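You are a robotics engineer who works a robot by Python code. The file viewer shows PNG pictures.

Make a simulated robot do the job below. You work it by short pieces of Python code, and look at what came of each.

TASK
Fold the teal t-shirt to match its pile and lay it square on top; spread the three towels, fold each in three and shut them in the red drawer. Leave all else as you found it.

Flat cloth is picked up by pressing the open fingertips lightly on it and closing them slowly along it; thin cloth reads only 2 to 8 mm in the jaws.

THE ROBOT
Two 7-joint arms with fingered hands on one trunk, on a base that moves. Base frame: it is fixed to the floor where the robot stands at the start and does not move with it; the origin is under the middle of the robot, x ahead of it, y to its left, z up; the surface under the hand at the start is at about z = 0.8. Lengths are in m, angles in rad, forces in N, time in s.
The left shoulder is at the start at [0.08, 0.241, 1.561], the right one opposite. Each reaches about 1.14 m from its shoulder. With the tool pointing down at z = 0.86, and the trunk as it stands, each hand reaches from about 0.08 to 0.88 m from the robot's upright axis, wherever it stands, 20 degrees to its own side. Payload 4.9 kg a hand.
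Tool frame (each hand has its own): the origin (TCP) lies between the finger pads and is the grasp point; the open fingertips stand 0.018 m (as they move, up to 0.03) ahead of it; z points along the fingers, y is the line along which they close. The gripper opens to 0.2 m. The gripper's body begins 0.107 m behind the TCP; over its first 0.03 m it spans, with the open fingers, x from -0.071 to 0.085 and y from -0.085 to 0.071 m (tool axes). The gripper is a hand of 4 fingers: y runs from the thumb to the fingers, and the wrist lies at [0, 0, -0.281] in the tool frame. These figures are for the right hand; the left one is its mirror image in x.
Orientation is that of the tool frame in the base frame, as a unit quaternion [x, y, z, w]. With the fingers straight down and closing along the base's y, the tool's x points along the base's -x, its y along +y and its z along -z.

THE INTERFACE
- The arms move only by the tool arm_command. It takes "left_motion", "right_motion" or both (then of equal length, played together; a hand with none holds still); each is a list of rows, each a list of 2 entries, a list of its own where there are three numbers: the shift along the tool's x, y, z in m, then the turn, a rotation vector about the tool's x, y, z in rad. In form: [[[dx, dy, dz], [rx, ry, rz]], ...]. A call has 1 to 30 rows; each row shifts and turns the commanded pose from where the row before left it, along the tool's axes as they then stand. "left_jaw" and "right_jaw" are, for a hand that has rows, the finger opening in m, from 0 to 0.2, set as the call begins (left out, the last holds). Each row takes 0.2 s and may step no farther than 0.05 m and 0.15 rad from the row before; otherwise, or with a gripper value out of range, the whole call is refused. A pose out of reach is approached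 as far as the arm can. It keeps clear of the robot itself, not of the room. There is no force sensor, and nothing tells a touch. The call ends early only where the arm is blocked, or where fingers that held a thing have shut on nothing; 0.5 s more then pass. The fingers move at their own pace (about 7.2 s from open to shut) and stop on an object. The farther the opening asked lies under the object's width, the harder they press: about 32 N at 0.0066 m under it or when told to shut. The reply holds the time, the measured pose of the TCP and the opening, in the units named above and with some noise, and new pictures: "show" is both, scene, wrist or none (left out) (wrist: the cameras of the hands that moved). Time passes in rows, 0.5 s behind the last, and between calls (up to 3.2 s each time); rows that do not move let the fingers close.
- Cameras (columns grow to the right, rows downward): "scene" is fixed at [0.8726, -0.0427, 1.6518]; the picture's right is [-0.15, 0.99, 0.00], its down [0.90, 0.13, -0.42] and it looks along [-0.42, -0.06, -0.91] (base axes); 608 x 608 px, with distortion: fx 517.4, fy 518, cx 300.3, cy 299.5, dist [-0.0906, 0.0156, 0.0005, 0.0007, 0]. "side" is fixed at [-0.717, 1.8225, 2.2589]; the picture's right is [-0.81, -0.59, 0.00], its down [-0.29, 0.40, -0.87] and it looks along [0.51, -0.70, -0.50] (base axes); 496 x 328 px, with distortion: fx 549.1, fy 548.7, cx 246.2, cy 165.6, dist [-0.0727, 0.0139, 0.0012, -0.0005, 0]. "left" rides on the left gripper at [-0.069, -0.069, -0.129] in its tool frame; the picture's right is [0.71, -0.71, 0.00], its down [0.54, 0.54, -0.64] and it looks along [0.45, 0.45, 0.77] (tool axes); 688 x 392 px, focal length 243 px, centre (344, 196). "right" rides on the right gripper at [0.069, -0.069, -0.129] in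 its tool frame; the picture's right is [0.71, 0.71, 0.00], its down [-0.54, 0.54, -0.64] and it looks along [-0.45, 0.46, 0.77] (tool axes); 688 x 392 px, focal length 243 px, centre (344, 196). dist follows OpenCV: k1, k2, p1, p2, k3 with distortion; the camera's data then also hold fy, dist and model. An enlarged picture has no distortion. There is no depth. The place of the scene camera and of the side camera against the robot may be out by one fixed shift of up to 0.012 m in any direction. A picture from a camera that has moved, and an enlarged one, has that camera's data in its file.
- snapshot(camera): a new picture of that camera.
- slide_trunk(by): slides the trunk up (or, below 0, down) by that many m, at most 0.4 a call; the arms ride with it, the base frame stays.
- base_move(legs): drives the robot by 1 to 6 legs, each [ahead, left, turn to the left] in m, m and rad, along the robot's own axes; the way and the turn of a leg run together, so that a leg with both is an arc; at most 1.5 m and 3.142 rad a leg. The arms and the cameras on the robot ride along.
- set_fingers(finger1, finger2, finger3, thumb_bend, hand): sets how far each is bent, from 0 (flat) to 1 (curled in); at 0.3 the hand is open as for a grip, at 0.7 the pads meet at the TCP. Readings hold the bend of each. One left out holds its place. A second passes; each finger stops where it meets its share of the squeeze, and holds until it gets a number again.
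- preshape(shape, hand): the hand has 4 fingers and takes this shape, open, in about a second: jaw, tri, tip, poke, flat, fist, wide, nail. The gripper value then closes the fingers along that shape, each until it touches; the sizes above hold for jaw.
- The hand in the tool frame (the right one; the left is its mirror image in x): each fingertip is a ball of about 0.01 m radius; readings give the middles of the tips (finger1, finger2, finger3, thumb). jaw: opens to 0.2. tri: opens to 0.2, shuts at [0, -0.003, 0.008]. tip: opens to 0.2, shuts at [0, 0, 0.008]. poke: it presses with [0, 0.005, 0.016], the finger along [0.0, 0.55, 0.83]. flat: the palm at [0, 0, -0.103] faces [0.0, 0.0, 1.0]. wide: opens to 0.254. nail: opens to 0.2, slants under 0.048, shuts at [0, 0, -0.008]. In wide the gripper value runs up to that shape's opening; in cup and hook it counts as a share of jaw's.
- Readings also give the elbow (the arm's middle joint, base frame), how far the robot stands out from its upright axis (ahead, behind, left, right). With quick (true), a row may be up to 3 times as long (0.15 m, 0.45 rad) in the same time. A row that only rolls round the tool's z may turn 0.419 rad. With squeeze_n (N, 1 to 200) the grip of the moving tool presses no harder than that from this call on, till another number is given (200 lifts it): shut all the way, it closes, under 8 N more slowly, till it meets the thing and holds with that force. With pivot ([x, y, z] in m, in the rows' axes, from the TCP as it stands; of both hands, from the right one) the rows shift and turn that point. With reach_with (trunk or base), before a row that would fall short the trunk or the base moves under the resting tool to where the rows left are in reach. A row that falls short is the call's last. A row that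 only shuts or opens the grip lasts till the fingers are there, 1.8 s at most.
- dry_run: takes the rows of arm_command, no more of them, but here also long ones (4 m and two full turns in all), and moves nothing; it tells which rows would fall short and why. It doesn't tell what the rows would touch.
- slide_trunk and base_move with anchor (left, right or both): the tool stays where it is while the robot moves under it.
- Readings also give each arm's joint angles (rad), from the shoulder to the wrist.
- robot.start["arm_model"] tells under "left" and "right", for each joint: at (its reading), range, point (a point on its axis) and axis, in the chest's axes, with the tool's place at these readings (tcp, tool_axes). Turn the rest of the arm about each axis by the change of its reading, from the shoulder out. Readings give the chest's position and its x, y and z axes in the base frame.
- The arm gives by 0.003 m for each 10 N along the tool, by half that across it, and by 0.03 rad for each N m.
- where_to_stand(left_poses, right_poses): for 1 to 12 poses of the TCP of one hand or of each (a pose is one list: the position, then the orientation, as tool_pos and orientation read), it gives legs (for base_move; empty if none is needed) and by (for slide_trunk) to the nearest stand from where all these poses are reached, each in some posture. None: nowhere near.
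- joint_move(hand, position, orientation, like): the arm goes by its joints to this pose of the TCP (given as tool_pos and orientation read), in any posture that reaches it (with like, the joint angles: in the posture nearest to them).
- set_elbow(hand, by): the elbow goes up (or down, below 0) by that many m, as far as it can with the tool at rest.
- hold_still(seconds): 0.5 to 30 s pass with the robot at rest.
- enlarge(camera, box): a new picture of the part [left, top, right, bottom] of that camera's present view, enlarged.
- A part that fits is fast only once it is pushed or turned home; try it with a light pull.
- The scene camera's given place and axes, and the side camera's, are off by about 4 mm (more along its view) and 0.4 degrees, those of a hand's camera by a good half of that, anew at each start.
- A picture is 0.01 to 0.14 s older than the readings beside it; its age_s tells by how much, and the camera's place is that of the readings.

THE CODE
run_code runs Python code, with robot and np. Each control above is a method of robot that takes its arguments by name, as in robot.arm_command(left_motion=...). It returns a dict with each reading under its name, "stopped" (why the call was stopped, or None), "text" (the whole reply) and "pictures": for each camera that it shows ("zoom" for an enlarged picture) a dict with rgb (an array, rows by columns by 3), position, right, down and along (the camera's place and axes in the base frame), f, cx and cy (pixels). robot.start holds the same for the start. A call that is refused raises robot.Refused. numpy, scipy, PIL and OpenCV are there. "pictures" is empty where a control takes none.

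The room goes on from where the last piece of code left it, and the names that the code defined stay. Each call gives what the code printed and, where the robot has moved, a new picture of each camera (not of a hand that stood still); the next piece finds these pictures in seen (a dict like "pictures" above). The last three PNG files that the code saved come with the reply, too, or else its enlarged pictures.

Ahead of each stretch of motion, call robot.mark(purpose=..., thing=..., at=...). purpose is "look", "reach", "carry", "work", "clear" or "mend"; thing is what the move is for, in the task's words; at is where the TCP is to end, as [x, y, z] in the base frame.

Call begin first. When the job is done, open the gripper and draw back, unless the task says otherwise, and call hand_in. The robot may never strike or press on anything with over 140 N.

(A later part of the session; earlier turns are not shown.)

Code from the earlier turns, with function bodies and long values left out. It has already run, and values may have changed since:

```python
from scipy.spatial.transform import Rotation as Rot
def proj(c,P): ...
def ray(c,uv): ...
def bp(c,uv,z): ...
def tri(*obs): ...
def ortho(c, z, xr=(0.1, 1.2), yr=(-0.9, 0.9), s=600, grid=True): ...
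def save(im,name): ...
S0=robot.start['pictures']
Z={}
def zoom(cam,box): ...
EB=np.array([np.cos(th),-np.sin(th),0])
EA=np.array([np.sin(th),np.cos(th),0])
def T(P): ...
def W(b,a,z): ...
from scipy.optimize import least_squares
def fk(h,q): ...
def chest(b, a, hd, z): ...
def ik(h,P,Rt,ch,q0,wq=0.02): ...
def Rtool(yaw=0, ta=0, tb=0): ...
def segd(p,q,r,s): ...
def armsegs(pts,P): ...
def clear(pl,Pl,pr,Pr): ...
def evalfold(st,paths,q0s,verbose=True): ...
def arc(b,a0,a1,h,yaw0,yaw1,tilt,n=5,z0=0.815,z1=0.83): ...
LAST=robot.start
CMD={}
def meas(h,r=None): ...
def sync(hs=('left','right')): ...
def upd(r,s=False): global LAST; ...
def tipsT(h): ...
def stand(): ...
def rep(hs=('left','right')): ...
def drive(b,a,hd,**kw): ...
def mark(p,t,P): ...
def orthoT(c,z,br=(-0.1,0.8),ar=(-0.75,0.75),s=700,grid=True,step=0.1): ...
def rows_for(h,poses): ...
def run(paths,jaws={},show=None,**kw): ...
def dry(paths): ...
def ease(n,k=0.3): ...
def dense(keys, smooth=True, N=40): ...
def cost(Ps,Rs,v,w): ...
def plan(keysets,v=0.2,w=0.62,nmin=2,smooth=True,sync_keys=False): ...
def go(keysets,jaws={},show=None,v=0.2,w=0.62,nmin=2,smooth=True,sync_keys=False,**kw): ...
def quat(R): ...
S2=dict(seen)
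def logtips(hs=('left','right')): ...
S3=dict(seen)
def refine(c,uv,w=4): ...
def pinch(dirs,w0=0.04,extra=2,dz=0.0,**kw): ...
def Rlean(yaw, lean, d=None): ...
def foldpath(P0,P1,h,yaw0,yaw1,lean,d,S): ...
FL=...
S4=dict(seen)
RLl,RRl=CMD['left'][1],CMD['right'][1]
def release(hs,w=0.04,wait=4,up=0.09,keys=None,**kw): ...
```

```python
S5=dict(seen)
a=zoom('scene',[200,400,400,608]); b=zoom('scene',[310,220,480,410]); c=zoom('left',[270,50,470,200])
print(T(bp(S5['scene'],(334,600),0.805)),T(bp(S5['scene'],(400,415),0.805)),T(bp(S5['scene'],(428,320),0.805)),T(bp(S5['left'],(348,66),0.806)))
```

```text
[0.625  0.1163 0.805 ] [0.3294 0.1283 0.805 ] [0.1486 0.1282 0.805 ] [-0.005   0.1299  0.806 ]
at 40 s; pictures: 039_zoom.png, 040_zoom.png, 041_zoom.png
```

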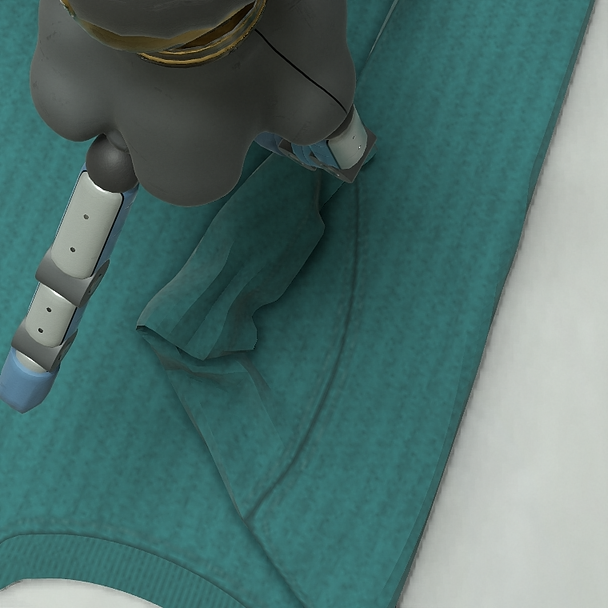

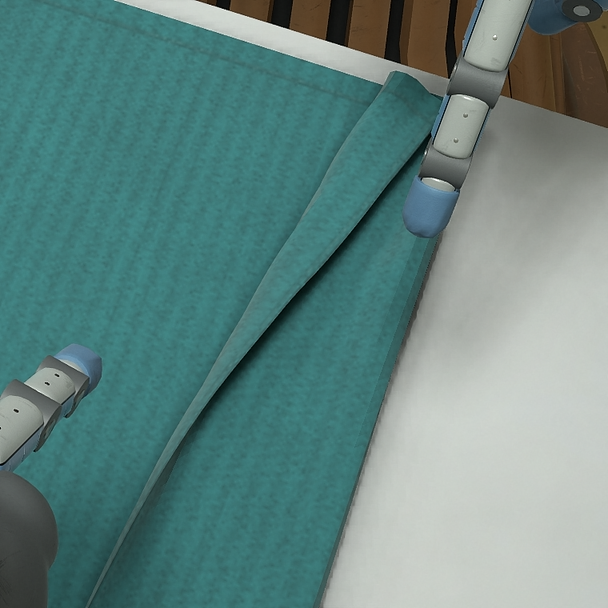

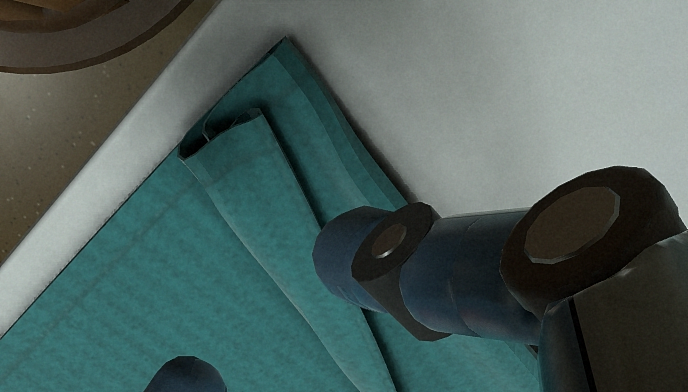

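```python
Za,Zb,Zc=a,b,c
# calibrate scene camera (6-dof, with priors) on points measured by the hand cameras, all at cloth height
zc=0.802
pts=[(bp(S3['left'],(343.5,71.6),zc),Z['sc2'],(421,57)),
(bp(S3['right'],refine(S3['right'],(350,152)),zc),Z['sc2'],(454,586)),
(bp(S3['right'],refine(S3['right'],(480,34)),zc),Z['sc2'],(394,402)),
(bp(S0['left'],(296.5,2),zc),Z['sc2'],(343,404)),
(bp(Z['colR'],(378,33),zc),Z['sc1'],(344,72)),
(bp(Z['colR'],(204,35),zc),Z['sc1'],(169,188)),
(bp(Z['colR'],(381,87),zc),Z['sc1'],(381,112)),
(bp(Z['colR'],(267,280),zc),Z['sc1'],(416,582)),
(bp(S0['right'],(416,13),0.801),Z['sc3'],(300,511)),
(bp(S2['left'],(186,229),zc),Z['sc3'],(533,242)),
(bp(S2['left'],(283,296),0.801),Z['sc3'],(300,511))]
def adj(c,x):
    c=dict(c); R=Rot.from_rotvec(x[3:]).as_matrix(); c['position']=np.asarray(c['position'])+x[:3]
    for k in('right','down','along'): c[k]=R@np.asarray(c[k])
    return c
def res(x): return np.r_[np.concatenate([(bp(adj(c,x),uv,P[2])-P)[:2]/0.003 for P,c,uv in pts]),x[:3]/0.008,x[3:]/0.007]
for P,c,uv in pts: print(T(P),T(bp(c,uv,P[2]))-T(P))
XS=least_squares(res,np.zeros(6)).x; print(XS); print((res(XS)[:-6]*3).reshape(-1,2).round(1))
def SC(c): return adj(c,XS)
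p,e=tri((SC(Zb),(388,72)),(Zc,(180,157))); print('hairpin hem',T(p),e)
for z in (0.812,0.82):
    print(z,'free corner',T(bp(Zc,(260,110),z)),'edge',T(bp(SC(Zb),(420,145),z)),T(bp(SC(Zb),(310,280),z)),T(bp(SC(Zb),(200,415),z)))
    print('sleeve',[T(bp(SC(Za),uv,z)) for uv in [(137,325),(203,360),(255,345),(255,312),(325,225),(320,175),(270,155)]])
Zr=zoom('right',[290,70,450,220])
```

```text
[-0.0101  0.2406  0.802 ] [0.0151 0.0064 0.    ]
[0.5263 0.3742 0.802 ] [0.0066 0.004  0.    ]
[0.3909 0.2903 0.802 ] [0.0063 0.0053 0.    ]
[0.4108 0.2417 0.802 ] [0.0059 0.0072 0.    ]
[ 0.3914 -0.3024  0.802 ] [0.0035 0.0085 0.    ]
[ 0.5266 -0.3875  0.802 ] [0.0026 0.0083 0.    ]
[ 0.412  -0.2564  0.802 ] [0.0027 0.0067 0.    ]
[ 0.7008 -0.082   0.802 ] [0.0024 0.004  0.    ]
[ 0.325  -0.3352  0.801 ] [0.0052 0.0086 0.    ]
[-0.0101 -0.2557  0.802 ] [0.0143 0.0093 0.    ]
[ 0.3201 -0.3481  0.801 ] [0.0101 0.0215 0.    ]
[ 0.0009 -0.0026  0.007  -0.0024  0.0081  0.0041]
[[ 2.7  0.3]
 [ 0.2  0.4]
 [-0.8  1.1]
 [-0.5  2.7]
 [-2.3 -1.3]
 [-1.3 -1.9]
 [-3.2 -2.3]
 [-1.3 -1.9]
 [-1.5 -2.4]
 [ 1.8 -3.5]
 [ 6.   9.2]]
hairpin hem [-0.0074  0.0685  0.8193] [0.0002, 0.0002]
0.812 free corner [0.0046 0.1048 0.812 ] edge [0.0301 0.0999 0.812 ] [0.138  0.0636 0.812 ] [0.2377 0.03   0.812 ]
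sleeve [array([ 0.5579, -0.0629,  0.812 ]), array([ 0.5612, -0.0227,  0.812 ]), array([0.5444, 0.0007, 0.812 ]), array([ 0.5291, -0.0054,  0.812 ]), array([0.4734, 0.0145, 0.812 ]), array([0.4492, 0.0024, 0.812 ]), array([ 0.4491, -0.028 ,  0.812 ])]
0.82 free corner [0.0031 0.1067 0.82  ] edge [0.0352 0.0993 0.82  ] [0.142  0.0633 0.82  ] [0.2408 0.03   0.82  ]
sleeve [array([ 0.558 , -0.0619,  0.82  ]), array([ 0.5612, -0.0221,  0.82  ]), array([0.5446, 0.001 , 0.82  ]), array([ 0.5294, -0.005 ,  0.82  ]), array([0.4742, 0.0147, 0.82  ]), array([0.4503, 0.0028, 0.82  ]), array([ 0.4502, -0.0274,  0.82  ])]
at 40 s; pictures: 042_zoom.png
```

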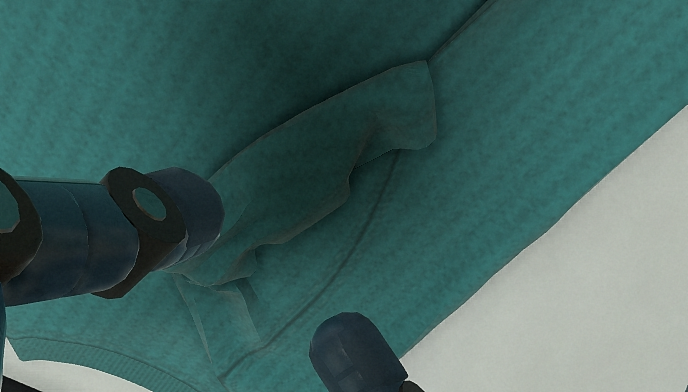

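```python
pts=pts[:-1]; XS=least_squares(res,np.zeros(6)).x; print(XS)
for u,v in [((255,345),(252,275)),((255,312),(257,246)),((325,225),(349,176)),((250,520),(226,378))]:
    p,e=tri((SC(Za),u),(Zr,v)); print(T(p),e)
def tcp_for_trailing(Ptip,R,d,w=0.04):
    v=d[0]*EB+d[1]*EA; sg=-np.sign(R[:,1]@v)
    return Ptip-R@np.array([0,sg*(w/2+0.01),0.008])
dl=(0,-1); dr=(-0.35,-0.94)
Rl=Rlean(180,15,dl); Rr=Rlean(-20,15,dr)
kl=[tcp_for_trailing(W(*p),Rl,dl) for p in [(0.055,0.118,0.86),(0.055,0.116,0.821),(0.05,0.06,0.819),(0.045,0.0,0.817)]]
kr=[tcp_for_trailing(W(*p),Rr,dr) for p in [(0.51,0.042,0.86),(0.508,0.038,0.819),(0.48,-0.035,0.818),(0.452,-0.11,0.817)]]
mark('work','teal t-shirt',kr[-1])
p1=plan({'left':[(k,Rl) for k in kl[:2]],'right':[(k,Rr) for k in kr[:2]]})
run(p1); rep(); print(tipsT('left'),tipsT('right'))
```

```text
[ 0.0012 -0.0035  0.005  -0.0005  0.0083  0.0044]
[0.5449 0.0012 0.8176] [0.0006, 0.0006]
[ 0.5297 -0.0053  0.8131] [0.0009, 0.0009]
[0.4728 0.0144 0.8003] [0.0007, 0.0007]
[0.6212 0.0302 0.8189] [0.0007, 0.0007]
t 41.9 stand [-0.323  0.025 30.119  1.441]
left T [0.0542 0.0892 0.8366] err(b,a,z) [-0.0008  0.0002  0.0001] rot err 0.008 w 0.0407 bend [0.0, 0.62, 0.0, 0.62] q [0.45, 0.819, -1.908, 1.958, 0.876, -1.375, -0.485] el [-0.16  0.51  1.13]
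right T [0.4978 0.012  0.8361] err(b,a,z) [-0.001  -0.0008  0.0016] rot err 0.006 w 0.0406 bend [0.0, 0.62, 0.0, 0.62] q [0.826, 0.967, -1.466, 1.176, 0.885, -1.679, -0.33] el [ 0.24 -0.21  1.19]
[[-0.0918  0.0929  0.8492]
 [ 0.0542  0.0585  0.8362]
 [ 0.2007  0.0922  0.8483]
 [ 0.0544  0.1144  0.8212]] [[ 0.3621  0.0652  0.8491]
 [ 0.5072  0.0377  0.8203]
 [ 0.6358 -0.0354  0.8477]
 [ 0.4866 -0.0172  0.8372]]
at 42 s; pictures: scene, right, left, side
```

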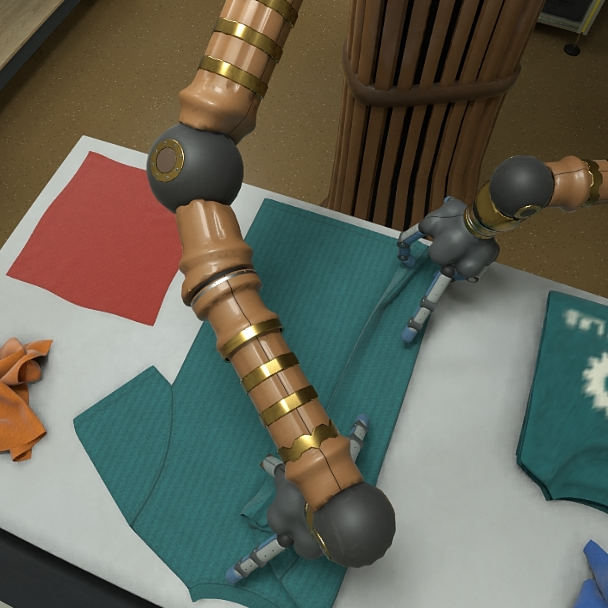

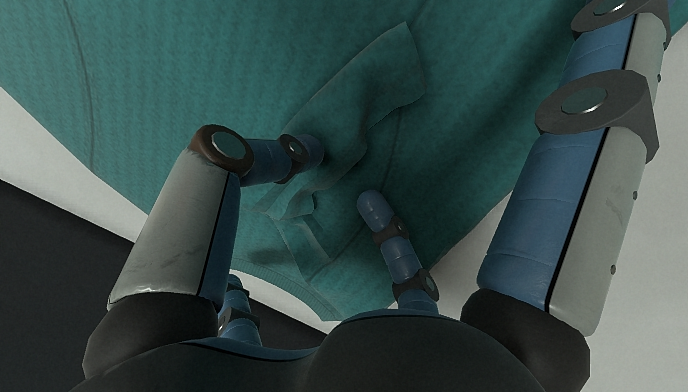

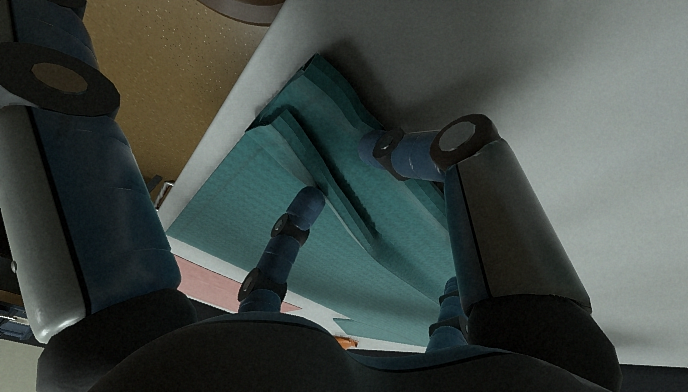

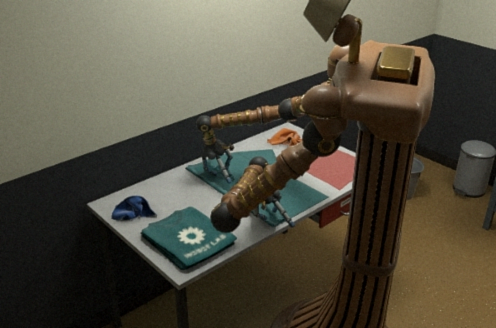

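```python
up=np.array([0,0,0.09])
go({'left':[(k,Rl) for k in kl[2:]]+[(kl[-1]+up-0.02*EA,Rtool(180))],'right':[(k,Rr) for k in kr[2:]]+[(kr[-1]+up*1.5-0.03*EA-0.05*EB,Rtool(-20))]},v=0.1,sync_keys=True); rep()
```

```text
t 46.6 stand [-0.323  0.025 30.119  1.441]
left T [ 0.0451 -0.0475  0.9231] err(b,a,z) [ 0.0001 -0.0006  0.0006] rot err 0.006 w 0.0395 bend [0.0, 0.62, 0.0, 0.62] q [-0.161, 0.871, -1.581, 1.883, 0.892, -1.761, -0.122] el [-0.04  0.36  1.15]
right T [ 0.3923 -0.1658  0.9691] err(b,a,z) [-0.0005 -0.0005  0.0016] rot err 0.007 w 0.0406 bend [0.0, 0.62, 0.0, 0.62] q [1.578, 1.007, -1.597, 1.95, 1.026, -1.752, -0.368] el [ 0.09 -0.45  1.2 ]
at 47 s; pictures: scene, right, left, side
```

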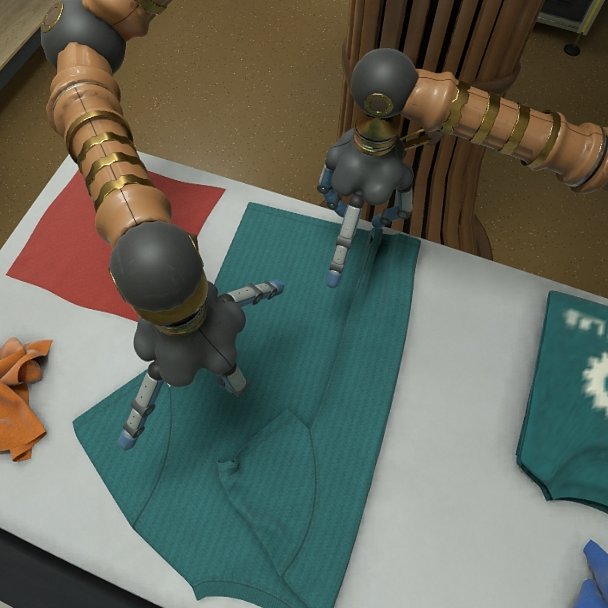

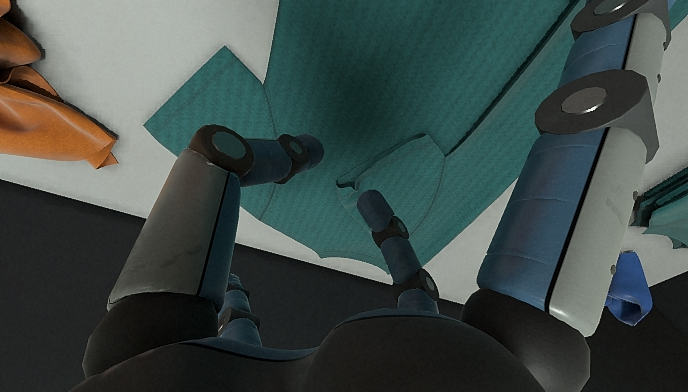

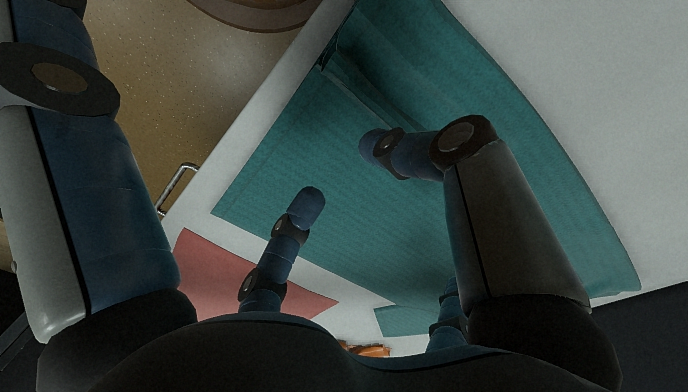

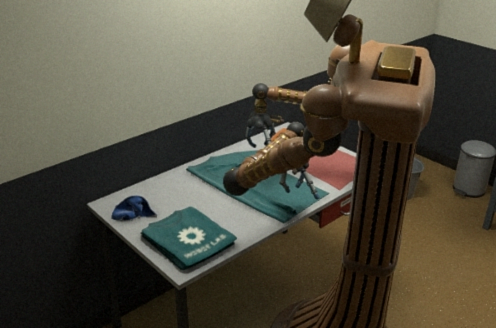

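```python
S6=dict(seen)
save(orthoT(SC(S6['scene']),0.804,(-0.1,0.8),(-0.5,0.4),1000,step=0.05),'o1.png')
Zc=zoom('left',[270,0,470,150]); save(Zc['rgb'],'z1.png')
save(np.hstack([orthoT(S6['left'],0.804,(-0.1,0.75),(-0.4,0.25),900,step=0.05),orthoT(S6['right'],0.804,(-0.1,0.75),(-0.4,0.25),900,step=0.05)]),'o2.png')
```

```text
at 47 s; pictures: o1.png, z1.png, o2.png
```

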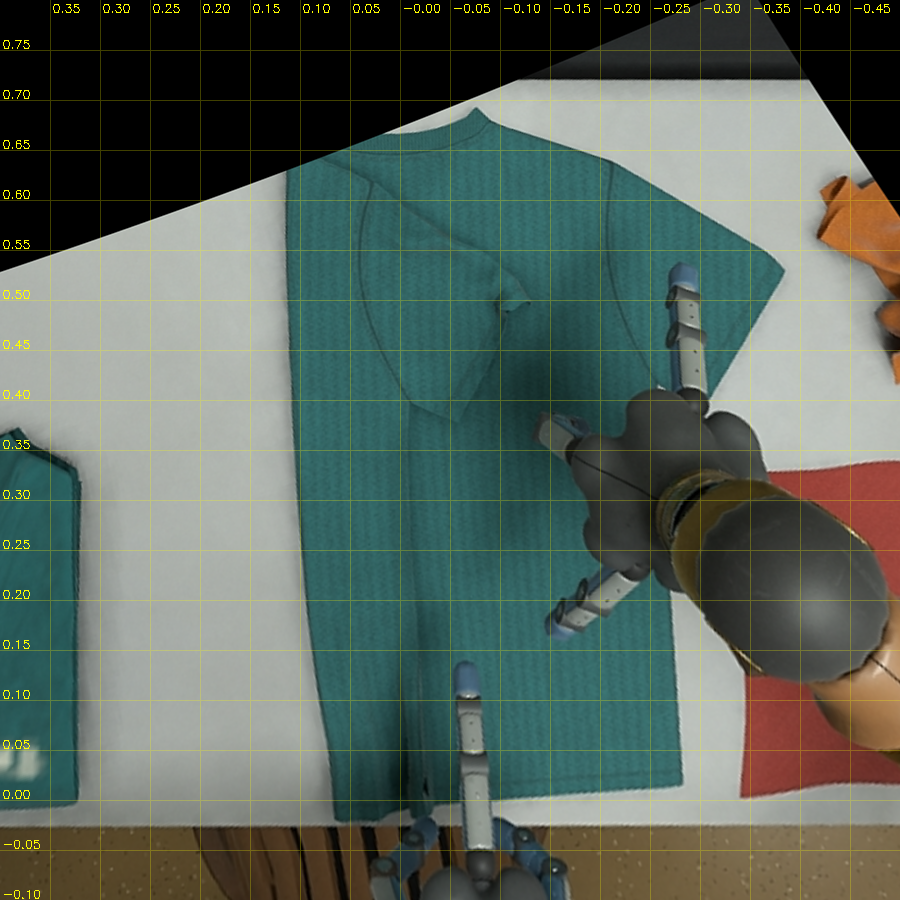

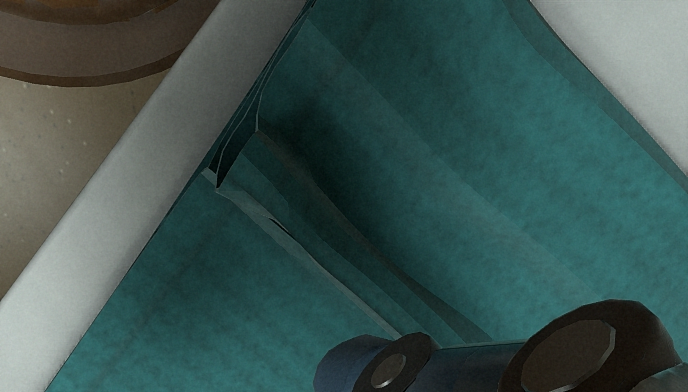

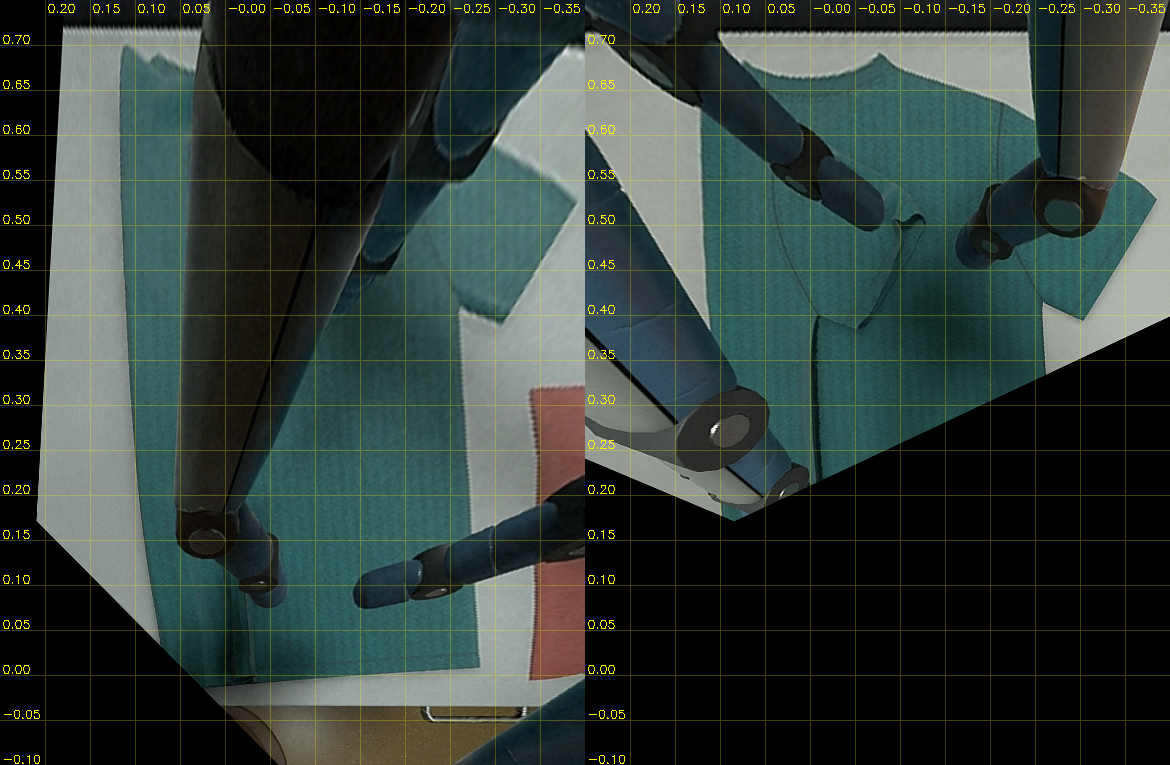

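```python
Rl=Rlean(180,15,(0,-1))
k=[tcp_for_trailing(W(*p),Rl,(0,-1)) for p in [(0.025,0.052,0.86),(0.025,0.052,0.8135),(0.035,0.102,0.8135)]]
mark('mend','teal t-shirt',k[-1])
go({'left':[(k[0],Rl),(k[1],Rl)]}); rep(('left',))
go({'left':[(k[2],Rl)]},v=0.06); rep(('left',))
```

```text
t 48.0 stand [-0.323  0.025 30.119  1.442]
left T [0.0252 0.0246 0.83  ] err(b,a,z) [ 0.0002 -0.0005  0.001 ] rot err 0.001 w 0.0393 bend [0.0, 0.62, 0.0, 0.62] q [0.291, 0.852, -1.951, 1.96, 0.845, -1.309, -0.291] el [-0.12  0.49  1.14]
t 49.7 stand [-0.323  0.025 30.119  1.441]
left T [0.0344 0.0744 0.8297] err(b,a,z) [-0.0006 -0.0007  0.0007] rot err 0.001 w 0.0386 bend [0.0, 0.62, 0.0, 0.63] q [0.401, 0.899, -1.991, 1.981, 0.885, -1.278, -0.367] el [-0.14  0.52  1.15]
at 50 s; pictures: scene, left, side
```

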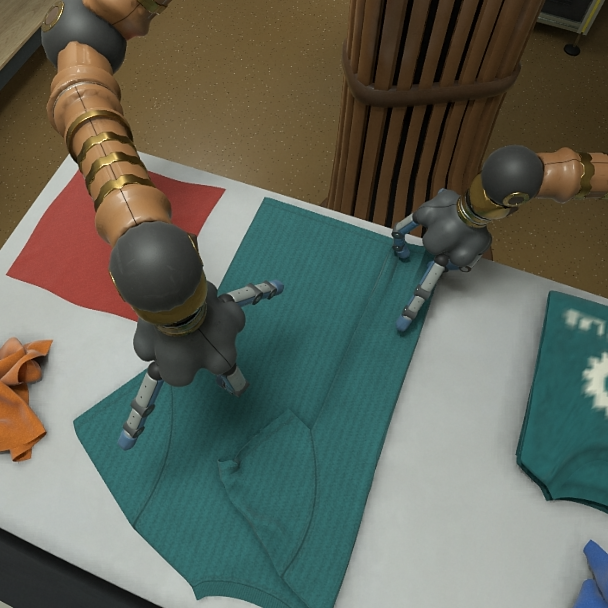

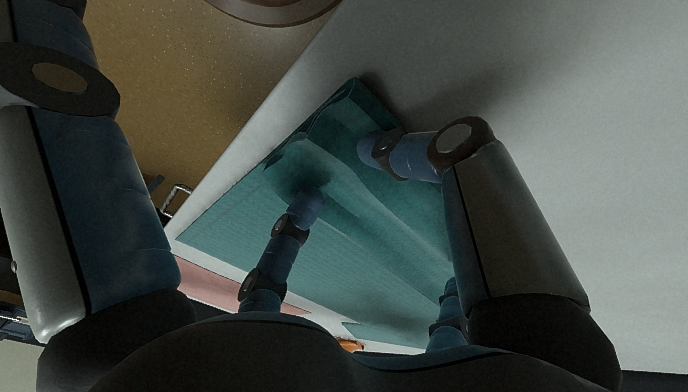

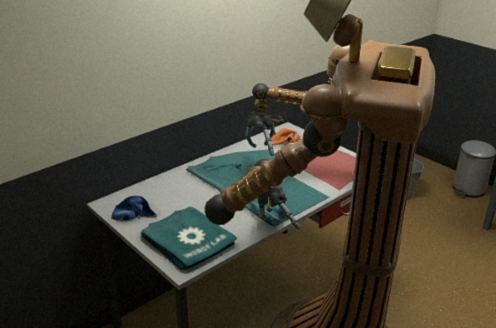

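```python
mark('clear','teal t-shirt',W(0.1,0.25,0.97))
go({'left':[(CMD['left'][0]+[0,0,0.05],Rl),(W(0.12,0.25,0.97),Rtool(215))]})
S7a=robot.snapshot(camera='scene')['pictures']['scene']
mark('reach','teal t-shirt',W(0.515,-0.337,0.82))
drive(-0.323,-0.04,-30); rep()
S7=robot.snapshot(camera='scene')['pictures']['scene']
save(orthoT(SC(S7),0.803,(-0.1,0.8),(-0.5,0.4),1000,step=0.05),'o1.png')
```

```text
t 55.1 stand [ -0.324  -0.038 -30.041   1.441]
left T [ 0.0934 -0.3096  0.9699] err(b,a,z) [0. 0. 0.] rot err 0.000 w 0.0407 bend [0.0, 0.62, 0.0, 0.62] q [0.48, 1.08, -1.695, 2.032, 1.077, -1.682, 0.068] el [0.26 0.07 1.23]
right T [-0.1301 -0.7523  0.9688] err(b,a,z) [0. 0. 0.] rot err 0.000 w 0.0406 bend [0.0, 0.62, 0.0, 0.62] q [1.585, 1.005, -1.599, 1.953, 1.025, -1.747, -0.372] el [-0.53 -0.63  1.2 ]
at 55 s; pictures: scene, right, left, side, o1.png
```

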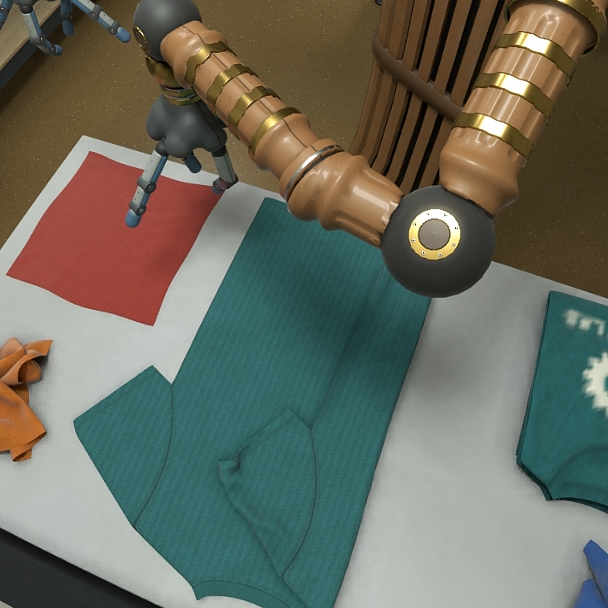

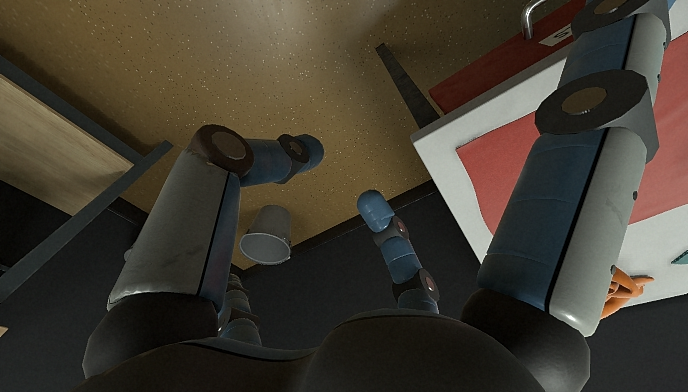

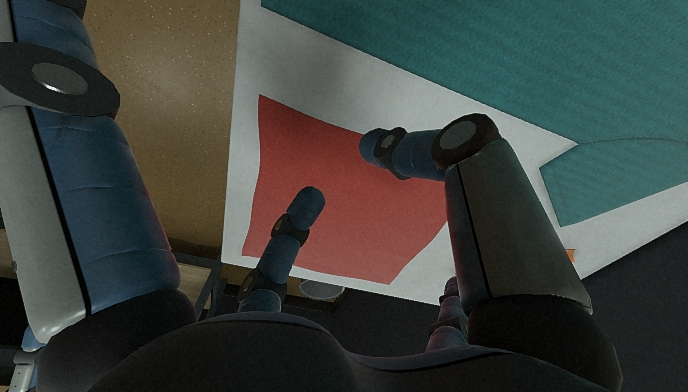

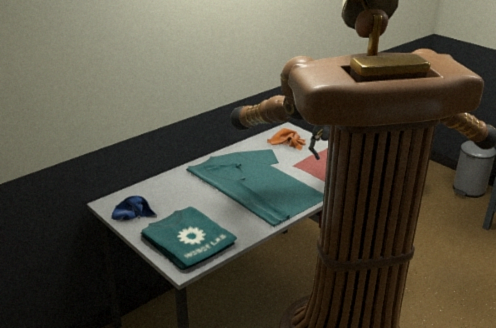

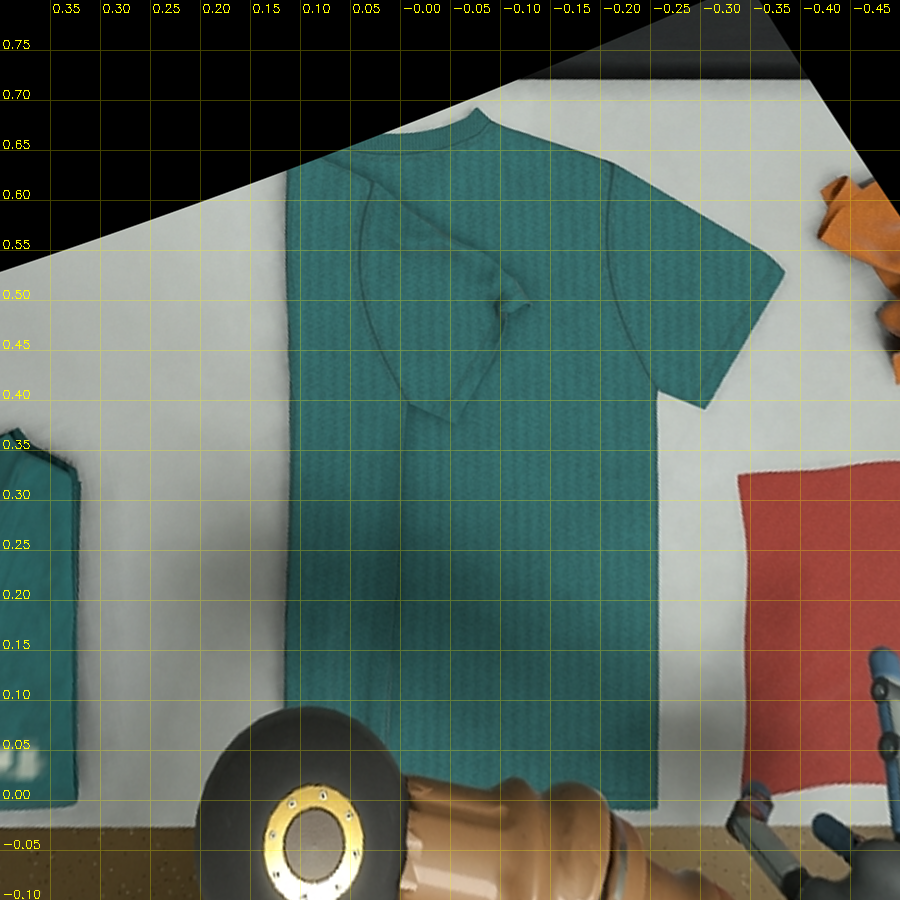

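```python
print('hem corner',T(bp(seen['left'],refine(seen['left'],(262,6)),0.802)),T(bp(SC(S7),(265,198),0.802)),'tip',T(bp(SC(S7),(74,423),0.802)), 'low',T(bp(seen['left'],(564,226),0.802)),T(bp(SC(S7),(153,366),0.802)))
gR=np.array([-0.009,-0.256])+0.031*np.array([0.707,0.707]); gL=np.array([0.529,-0.385])+0.032*np.array([-0.243,0.97])
pl=plan({'left':[(W(*gL,0.93),Rtool(190)),(W(*gL,0.84),Rtool(194))],'right':[(W(-0.02,-0.42,0.94),Rtool(-60)),(W(*gR,0.90),Rtool(-45)),(W(*gR,0.84),Rtool(-45))]},v=0.24)
print(len(pl['left'])); dry(pl)
run(pl,jaws={'left':0.025,'right':0.025}); rep()
```

```text
hem corner [-0.0131 -0.2549  0.802 ] [-0.0057 -0.2556  0.802 ] tip [ 0.531 -0.381  0.802] low [ 0.5345 -0.383   0.802 ] [ 0.3925 -0.3016  0.802 ]
17
left hand would fall short: row 16 (row 16: the arm is stretched; short by 0.009 m and 0.0 rad; the last pose is in reach with the trunk moved by -0.05 m; with reach_with the robot looks for a place from which the rows are in reach)
left fingertips at the last pose, as now bent (base frame): [[0.604, -0.424, 0.853], [0.751, -0.449, 0.833], [0.896, -0.415, 0.853], [0.749, -0.389, 0.832]]
right fingertips at the last pose, as now bent (base frame): [[0.198, -0.072, 0.853], [0.303, -0.178, 0.832], [0.356, -0.317, 0.852], [0.252, -0.211, 0.832]]
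t 59.6 stand [ -0.323  -0.038 -29.927   1.44 ]
left T [ 0.5229 -0.3548  0.8528] err(b,a,z) [ 0.0016 -0.0008  0.0128] rot err 0.012 w 0.0258 bend [0.0, 0.65, 0.0, 0.65] q [-0.031, 1.178, -1.173, 0.18, 1.112, -1.251, -0.607] el [ 0.21 -0.12  1.28]
right T [ 0.0114 -0.2346  0.8473] err(b,a,z) [-0.0016 -0.0005  0.0073] rot err 0.002 w 0.0251 bend [0.0, 0.65, 0.0, 0.65] q [0.702, 0.831, -2.014, 2.124, 0.726, -1.656, 0.253] el [-0.23 -0.57  1.12]
at 60 s; pictures: scene, right, left, side
```

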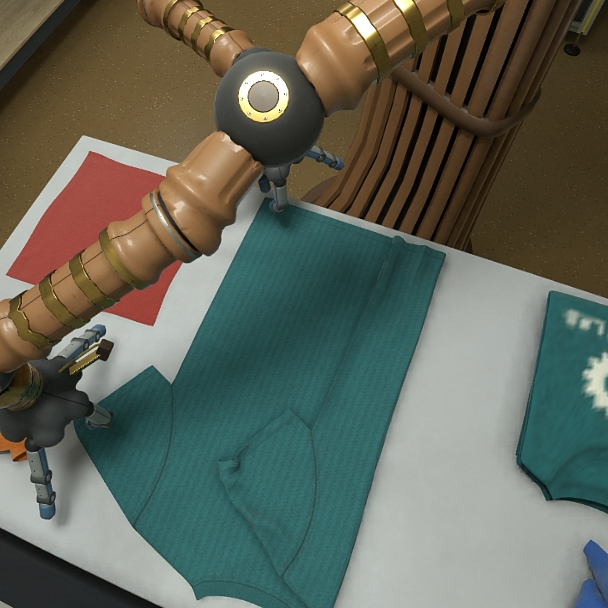

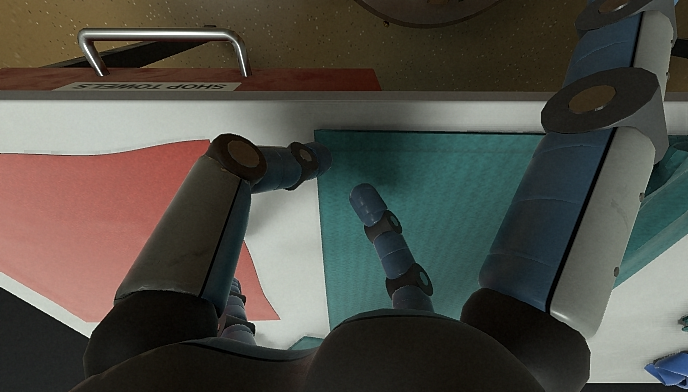

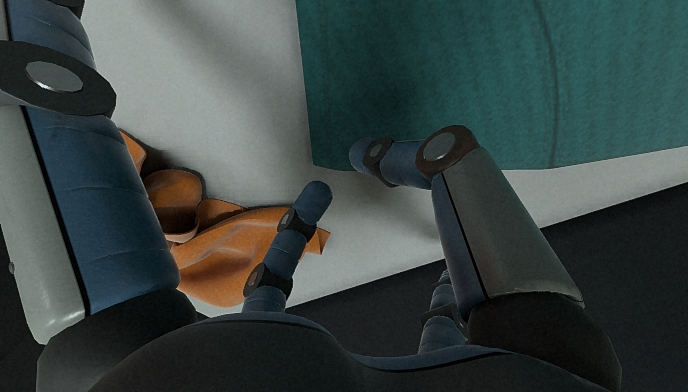

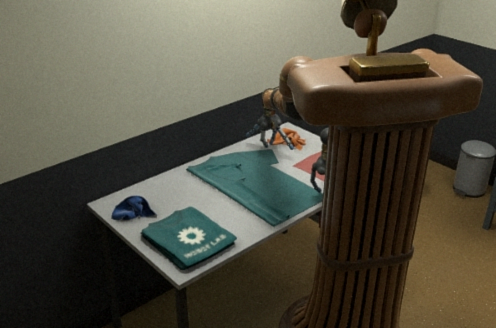

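```python
S8=dict(seen)
r=upd(robot.slide_trunk(by=-0.07,anchor='both'),True); rep()
cl=robot.snapshot(camera='left')['pictures']['left']; cr=robot.snapshot(camera='right')['pictures']['right']
print('hem',T(bp(S8['right'],refine(S8['right'],(314,130),3),0.802)),'tip',T(bp(S8['left'],(313,165),0.802)))
```

```text
t 60.7 stand [ -0.323  -0.038 -29.927   1.429]
left T [ 0.5228 -0.3545  0.8528] err(b,a,z) [0. 0. 0.] rot err 0.000 w 0.0258 bend [0.0, 0.65, 0.0, 0.65] q [-0.115, 1.223, -1.127, 0.005, 1.126, -1.225, -0.695] el [ 0.19 -0.15  1.29]
right T [ 0.0112 -0.2356  0.8477] err(b,a,z) [0. 0. 0.] rot err 0.000 w 0.0251 bend [0.0, 0.65, 0.0, 0.65] q [0.698, 0.836, -1.998, 2.145, 0.742, -1.677, 0.258] el [-0.23 -0.58  1.12]
hem [-0.0064 -0.258   0.802 ] tip [ 0.5234 -0.3876  0.802 ]
at 61 s; pictures: scene, side
```

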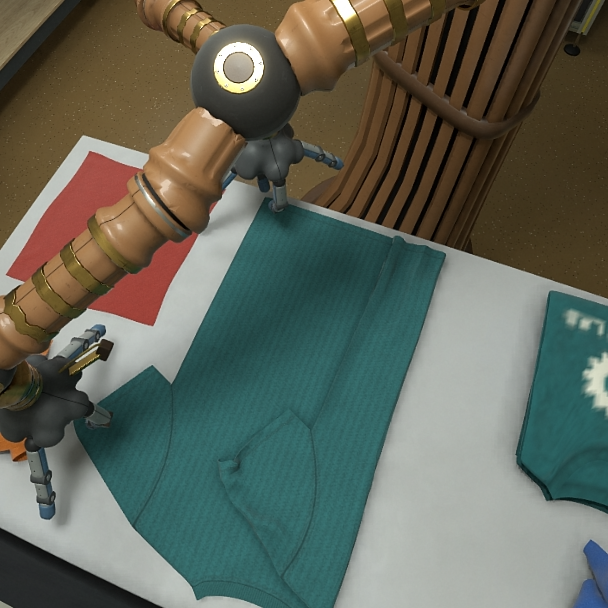

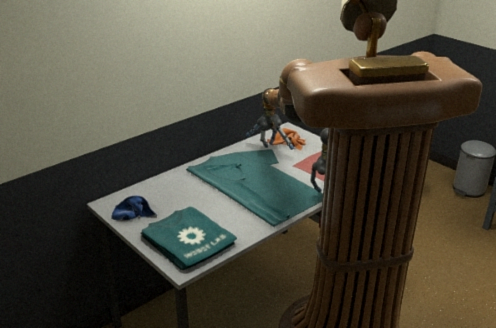

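```python
print(LAST['text'])
```

```text
time_s: 60.7
left_tool_pos: [0.752, -0.4201, 0.8528]
left_orientation: [1.0, 0.01, -0.001, -0.002]
left_width: 0.0258
left_shape: tip
left_bend: [0.0, 0.65, 0.0, 0.65]
left_fingertips: [[-0.1461, 0.0002, -0.0126], [-0.0006, 0.0224, 0.0078], [0.1402, 0.0004, -0.0079], [0.0001, -0.0221, 0.0082]]
left_joint angles: [-0.115, 1.223, -1.127, 0.005, 1.126, -1.225, -0.695]
left_elbow: [0.469, -0.153, 1.294]
left hand out of reach, approached as far as the arm can: row 1
right_tool_pos: [0.2773, -0.1954, 0.8477]
right_orientation: [0.479, 0.878, 0.0, 0.0]
right_width: 0.0251
right_shape: tip
right_bend: [0.0, 0.65, 0.0, 0.65]
right_fingertips: [[0.1458, -0.0004, -0.0131], [-0.0001, 0.0221, 0.0081], [-0.1461, -0.0002, -0.0133], [0.0004, -0.0227, 0.0076]]
right_joint angles: [0.698, 0.836, -1.998, 2.145, 0.742, -1.677, 0.258]
right_elbow: [-0.026, -0.478, 1.117]
trunk travel left (down, up): [-0.448, 0.392]
robot x, y, heading: [-0.0078, 0.0691, -0.736]
stands out: [1.01, 0.3, 0.33, 0.49]
chest position: [-0.0004, 0.0617, 1.4294]
chest axes: [[0.7418, -0.6706, -0.005], [0.6706, 0.7418, 0.0004], [0.0034, -0.0036, 1.0]]
at 61 s; pictures: none, as the robot has not moved
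```

```python
z0=[[[0,0,0],[0,0,0]]]
r=robot.dry_run(left_motion=z0,right_motion=z0); print(r['text']); print({k:v for k,v in r.items() if k not in('text','pictures')})
for h in('left','right'):
    P,R=meas(h); print(h,[(P+R@np.array(t)).round(4).tolist() for t in LAST[h+'_fingertips']])
```

```text
every row is in reach
left fingertips at the last pose, as now bent (base frame): [[0.603, -0.421, 0.868], [0.749, -0.44, 0.847], [0.889, -0.416, 0.862], [0.748, -0.396, 0.847]]
right fingertips at the last pose, as now bent (base frame): [[0.198, -0.072, 0.86], [0.296, -0.183, 0.839], [0.357, -0.317, 0.86], [0.258, -0.207, 0.839]]
{'stopped': None, 'every row is in reach': '', 'left fingertips at the last pose, as now bent (base frame)': [[0.603, -0.421, 0.868], [0.749, -0.44, 0.847], [0.889, -0.416, 0.862], [0.748, -0.396, 0.847]], 'right fingertips at the last pose, as now bent (base frame)': [[0.198, -0.072, 0.86], [0.296, -0.183, 0.839], [0.357, -0.317, 0.86], [0.258, -0.207, 0.839]]}
left [[0.606, -0.4233, 0.8657], [0.7518, -0.4425, 0.8449], [0.8922, -0.4177, 0.8604], [0.7516, -0.398, 0.8447]]
right [[0.198, -0.073, 0.8608], [0.2959, -0.1835, 0.8396], [0.3562, -0.3184, 0.861], [0.258, -0.2074, 0.8401]]
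at 61 s; pictures: scene, side
```

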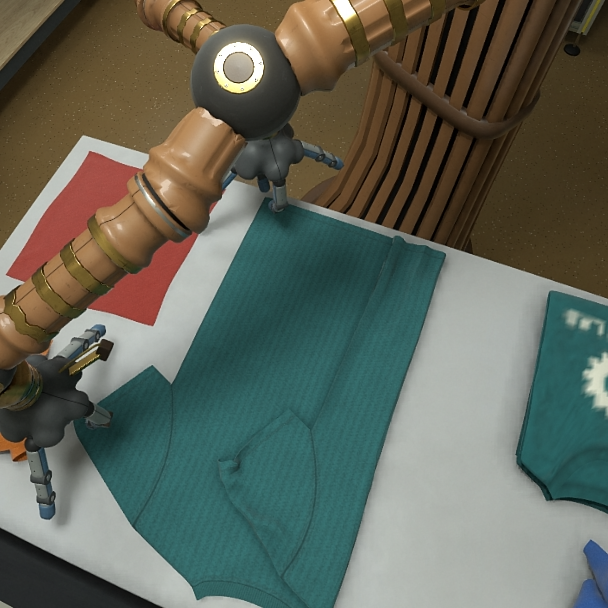

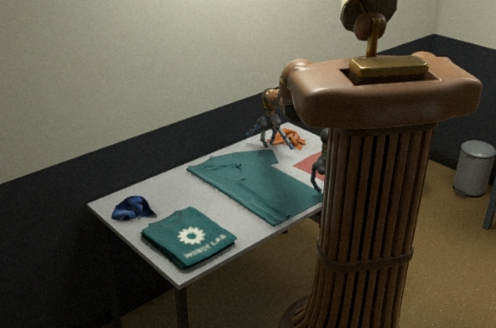

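```python
def dsync(hs=('left','right')):
    r=robot.dry_run(**{h+'_motion':z0 for h in hs})
    for h in hs:
        P,R=meas(h); t=np.array(r[h+' fingertips at the last pose, as now bent (base frame)']); f=np.array(LAST[h+'_fingertips'])
        CMD[h]=((t-f@R.T).mean(0),R)
r=upd(robot.slide_trunk(by=-0.06,anchor='both')); dsync(); rep()
```

```text
t 61.5 stand [ -0.323  -0.038 -29.927   1.426]
left T [ 0.5214 -0.3621  0.855 ] err(b,a,z) [ 0.0015 -0.0083  0.0006] rot err 0.000 w 0.0258 bend [0.0, 0.65, 0.0, 0.65] q [-0.124, 1.232, -1.14, -0.002, 1.143, -1.225, -0.705] el [ 0.19 -0.16  1.29]
right T [ 0.0116 -0.2355  0.8472] err(b,a,z) [ 0.0004 -0.0008  0.0004] rot err 0.000 w 0.0251 bend [0.0, 0.65, 0.0, 0.65] q [0.696, 0.838, -1.991, 2.15, 0.745, -1.684, 0.26] el [-0.23 -0.58  1.11]
at 62 s; pictures: scene, left, side
```

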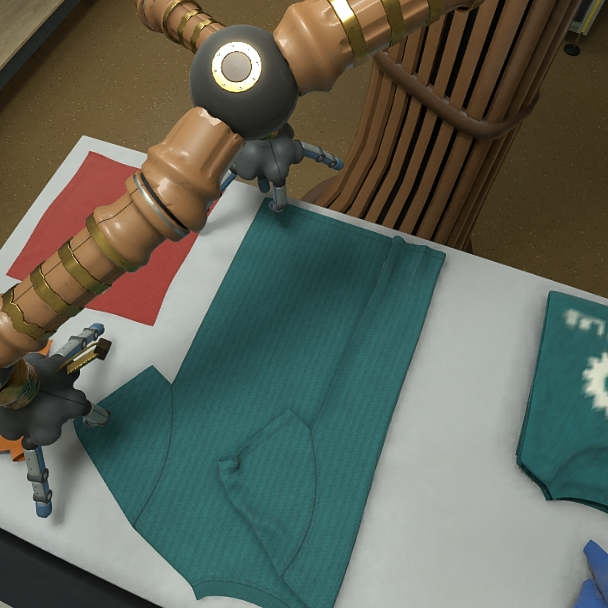

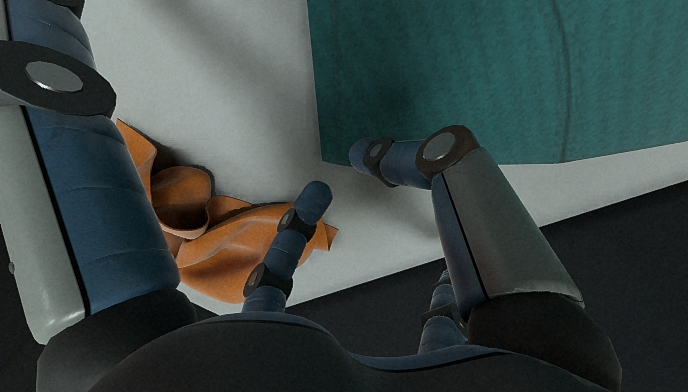

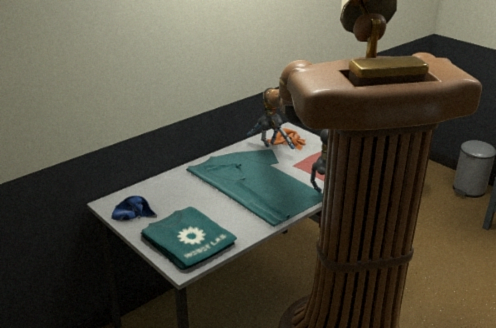

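```python
def chestnow(): return (np.array(LAST['chest position']),np.array(LAST['chest axes']).T)
gL=np.array([0.525,-0.387])+0.032*np.array([-0.243,0.97]); gR=np.array([-0.0065,-0.258])+0.031*np.array([0.707,0.707])
Pt=W(*gL,0.925); Rt=Rtool(194)
q,e,pts=ik('left',Pt,Rt,chestnow(),np.array([0.15,1.15,-1.18,0.6,1.0,-1.45,-0.5])); print(q,e)
mark('mend','teal t-shirt',W(*gL,0.845))
r=upd(robot.joint_move(hand='left',position=[float(x) for x in Pt],orientation=quat(Rt),like=[float(x) for x in q])); dsync(); rep()
if LAST['left_joint angles'][3]>0.35:
    r=upd(robot.slide_trunk(by=-0.08,anchor='right')); dsync(); rep()
```

```text
[ 0.1802  1.1621 -1.1584  0.6694  1.0025 -1.4873 -0.378 ] 5.577354935481652e-06
t 64.3 stand [ -0.323  -0.038 -29.927   1.424]
left T [ 0.5173 -0.3556  0.925 ] err(b,a,z) [ 0.0001 -0.     -0.0001] rot err 0.000 w 0.0258 bend [0.0, 0.65, 0.0, 0.65] q [0.208, 1.138, -1.124, 0.737, 0.96, -1.518, -0.36] el [ 0.25 -0.03  1.25]
right T [ 0.0117 -0.235   0.8471] err(b,a,z) [ 0.0005 -0.0003  0.0003] rot err 0.000 w 0.0251 bend [0.0, 0.65, 0.0, 0.65] q [0.696, 0.838, -1.99, 2.15, 0.747, -1.686, 0.26] el [-0.22 -0.58  1.11]
t 66.1 stand [ -0.323  -0.038 -29.927   1.344]
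left T [ 0.5167 -0.3558  0.8454] err(b,a,z) [-0.0005 -0.0002  0.0003] rot err 0.000 w 0.0258 bend [0.0, 0.65, 0.0, 0.65] q [0.204, 1.136, -1.115, 0.735, 0.951, -1.524, -0.361] el [ 0.25 -0.03  1.17]
right T [ 0.0116 -0.2347  0.8472] err(b,a,z) [0.0003 0.0001 0.0004] rot err 0.000 w 0.0251 bend [0.0, 0.65, 0.0, 0.65] q [0.646, 0.869, -1.84, 2.272, 0.862, -1.836, 0.319] el [-0.2  -0.58  1.05]
at 66 s; pictures: scene, left, side
```

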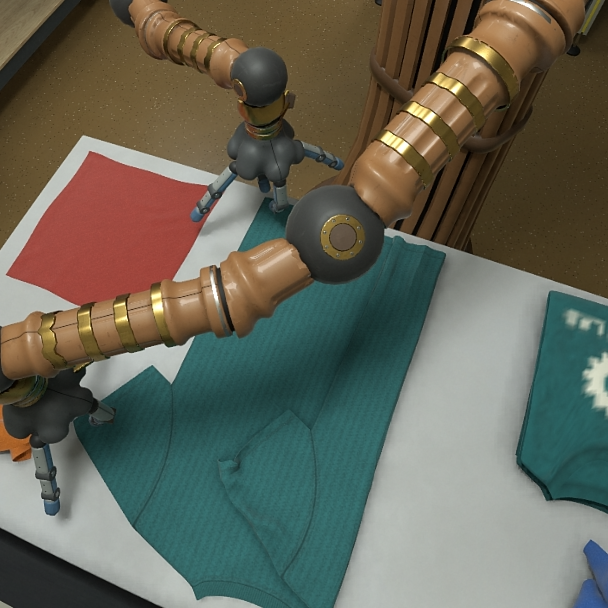

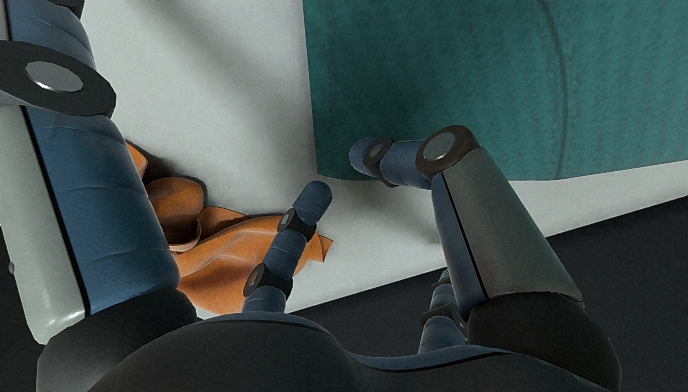

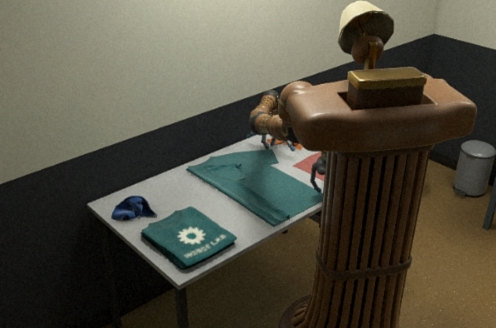

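```python
_run=run
def run(paths,jaws={},show=None,check=True,**kw):
    if check:
        n=max(len(p) for p in paths.values()); idx=sorted(set(np.linspace(0,n-1,min(n,30)).round().astype(int)))
        pp={h:[p[min(i,len(p)-1)] for i in idx] for h,p in paths.items()}
        r=robot.dry_run(**{h+'_motion':rows_for(h,p) for h,p in pp.items()})
        if 'every row is in reach' not in r['text']:
            print(r['text']); raise RuntimeError('dry run falls short')
    return _run(paths,jaws,show,**kw)
print('tip',T(bp(seen['left'],(317,175),0.802)))
mark('reach','teal t-shirt',W(*gL,0.82))
go({'left':[(W(*gL,0.819),Rtool(194))],'right':[(W(*gR,0.819),Rtool(-45))]},nmin=5); rep()
pinch({'left':(-0.243,0.97),'right':(0.707,0.707)},w0=0.025,dz=0.001); rep()
a=zoom('right',[270,120,430,230]); b=zoom('left',[270,120,430,230])
```

```text
tip [ 0.5242 -0.3882  0.802 ]
t 67.5 stand [ -0.323  -0.038 -29.927   1.345]
left T [ 0.5171 -0.356   0.8202] err(b,a,z) [-0.0001 -0.0001  0.0012] rot err 0.003 w 0.0259 bend [0.0, 0.65, 0.0, 0.65] q [0.175, 1.124, -1.112, 0.661, 0.948, -1.471, -0.393] el [ 0.24 -0.04  1.17]
right T [ 0.0153 -0.2359  0.8204] err(b,a,z) [-0.0001  0.0002  0.0014] rot err 0.002 w 0.0253 bend [0.0, 0.65, 0.0, 0.65] q [0.641, 0.916, -1.908, 2.227, 0.855, -1.733, 0.332] el [-0.2  -0.59  1.06]
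t 69.2 stand [ -0.323  -0.038 -29.927   1.345]
left T [ 0.5143 -0.3465  0.8235] err(b,a,z) [-0.0004 -0.0007  0.0035] rot err 0.002 w 0.0 bend [0.0, 0.69, 0.0, 0.7] q [0.216, 1.105, -1.117, 0.737, 0.935, -1.496, -0.372] el [ 0.25 -0.03  1.16]
right T [ 0.0228 -0.2285  0.8232] err(b,a,z) [-0.      0.0001  0.0032] rot err 0.002 w 0.0 bend [0.0, 0.69, 0.0, 0.7] q [0.609, 0.911, -1.881, 2.208, 0.862, -1.742, 0.335] el [-0.19 -0.58  1.06]
at 69 s; pictures: scene, right, left, side, 077_zoom.png, 078_zoom.png
```

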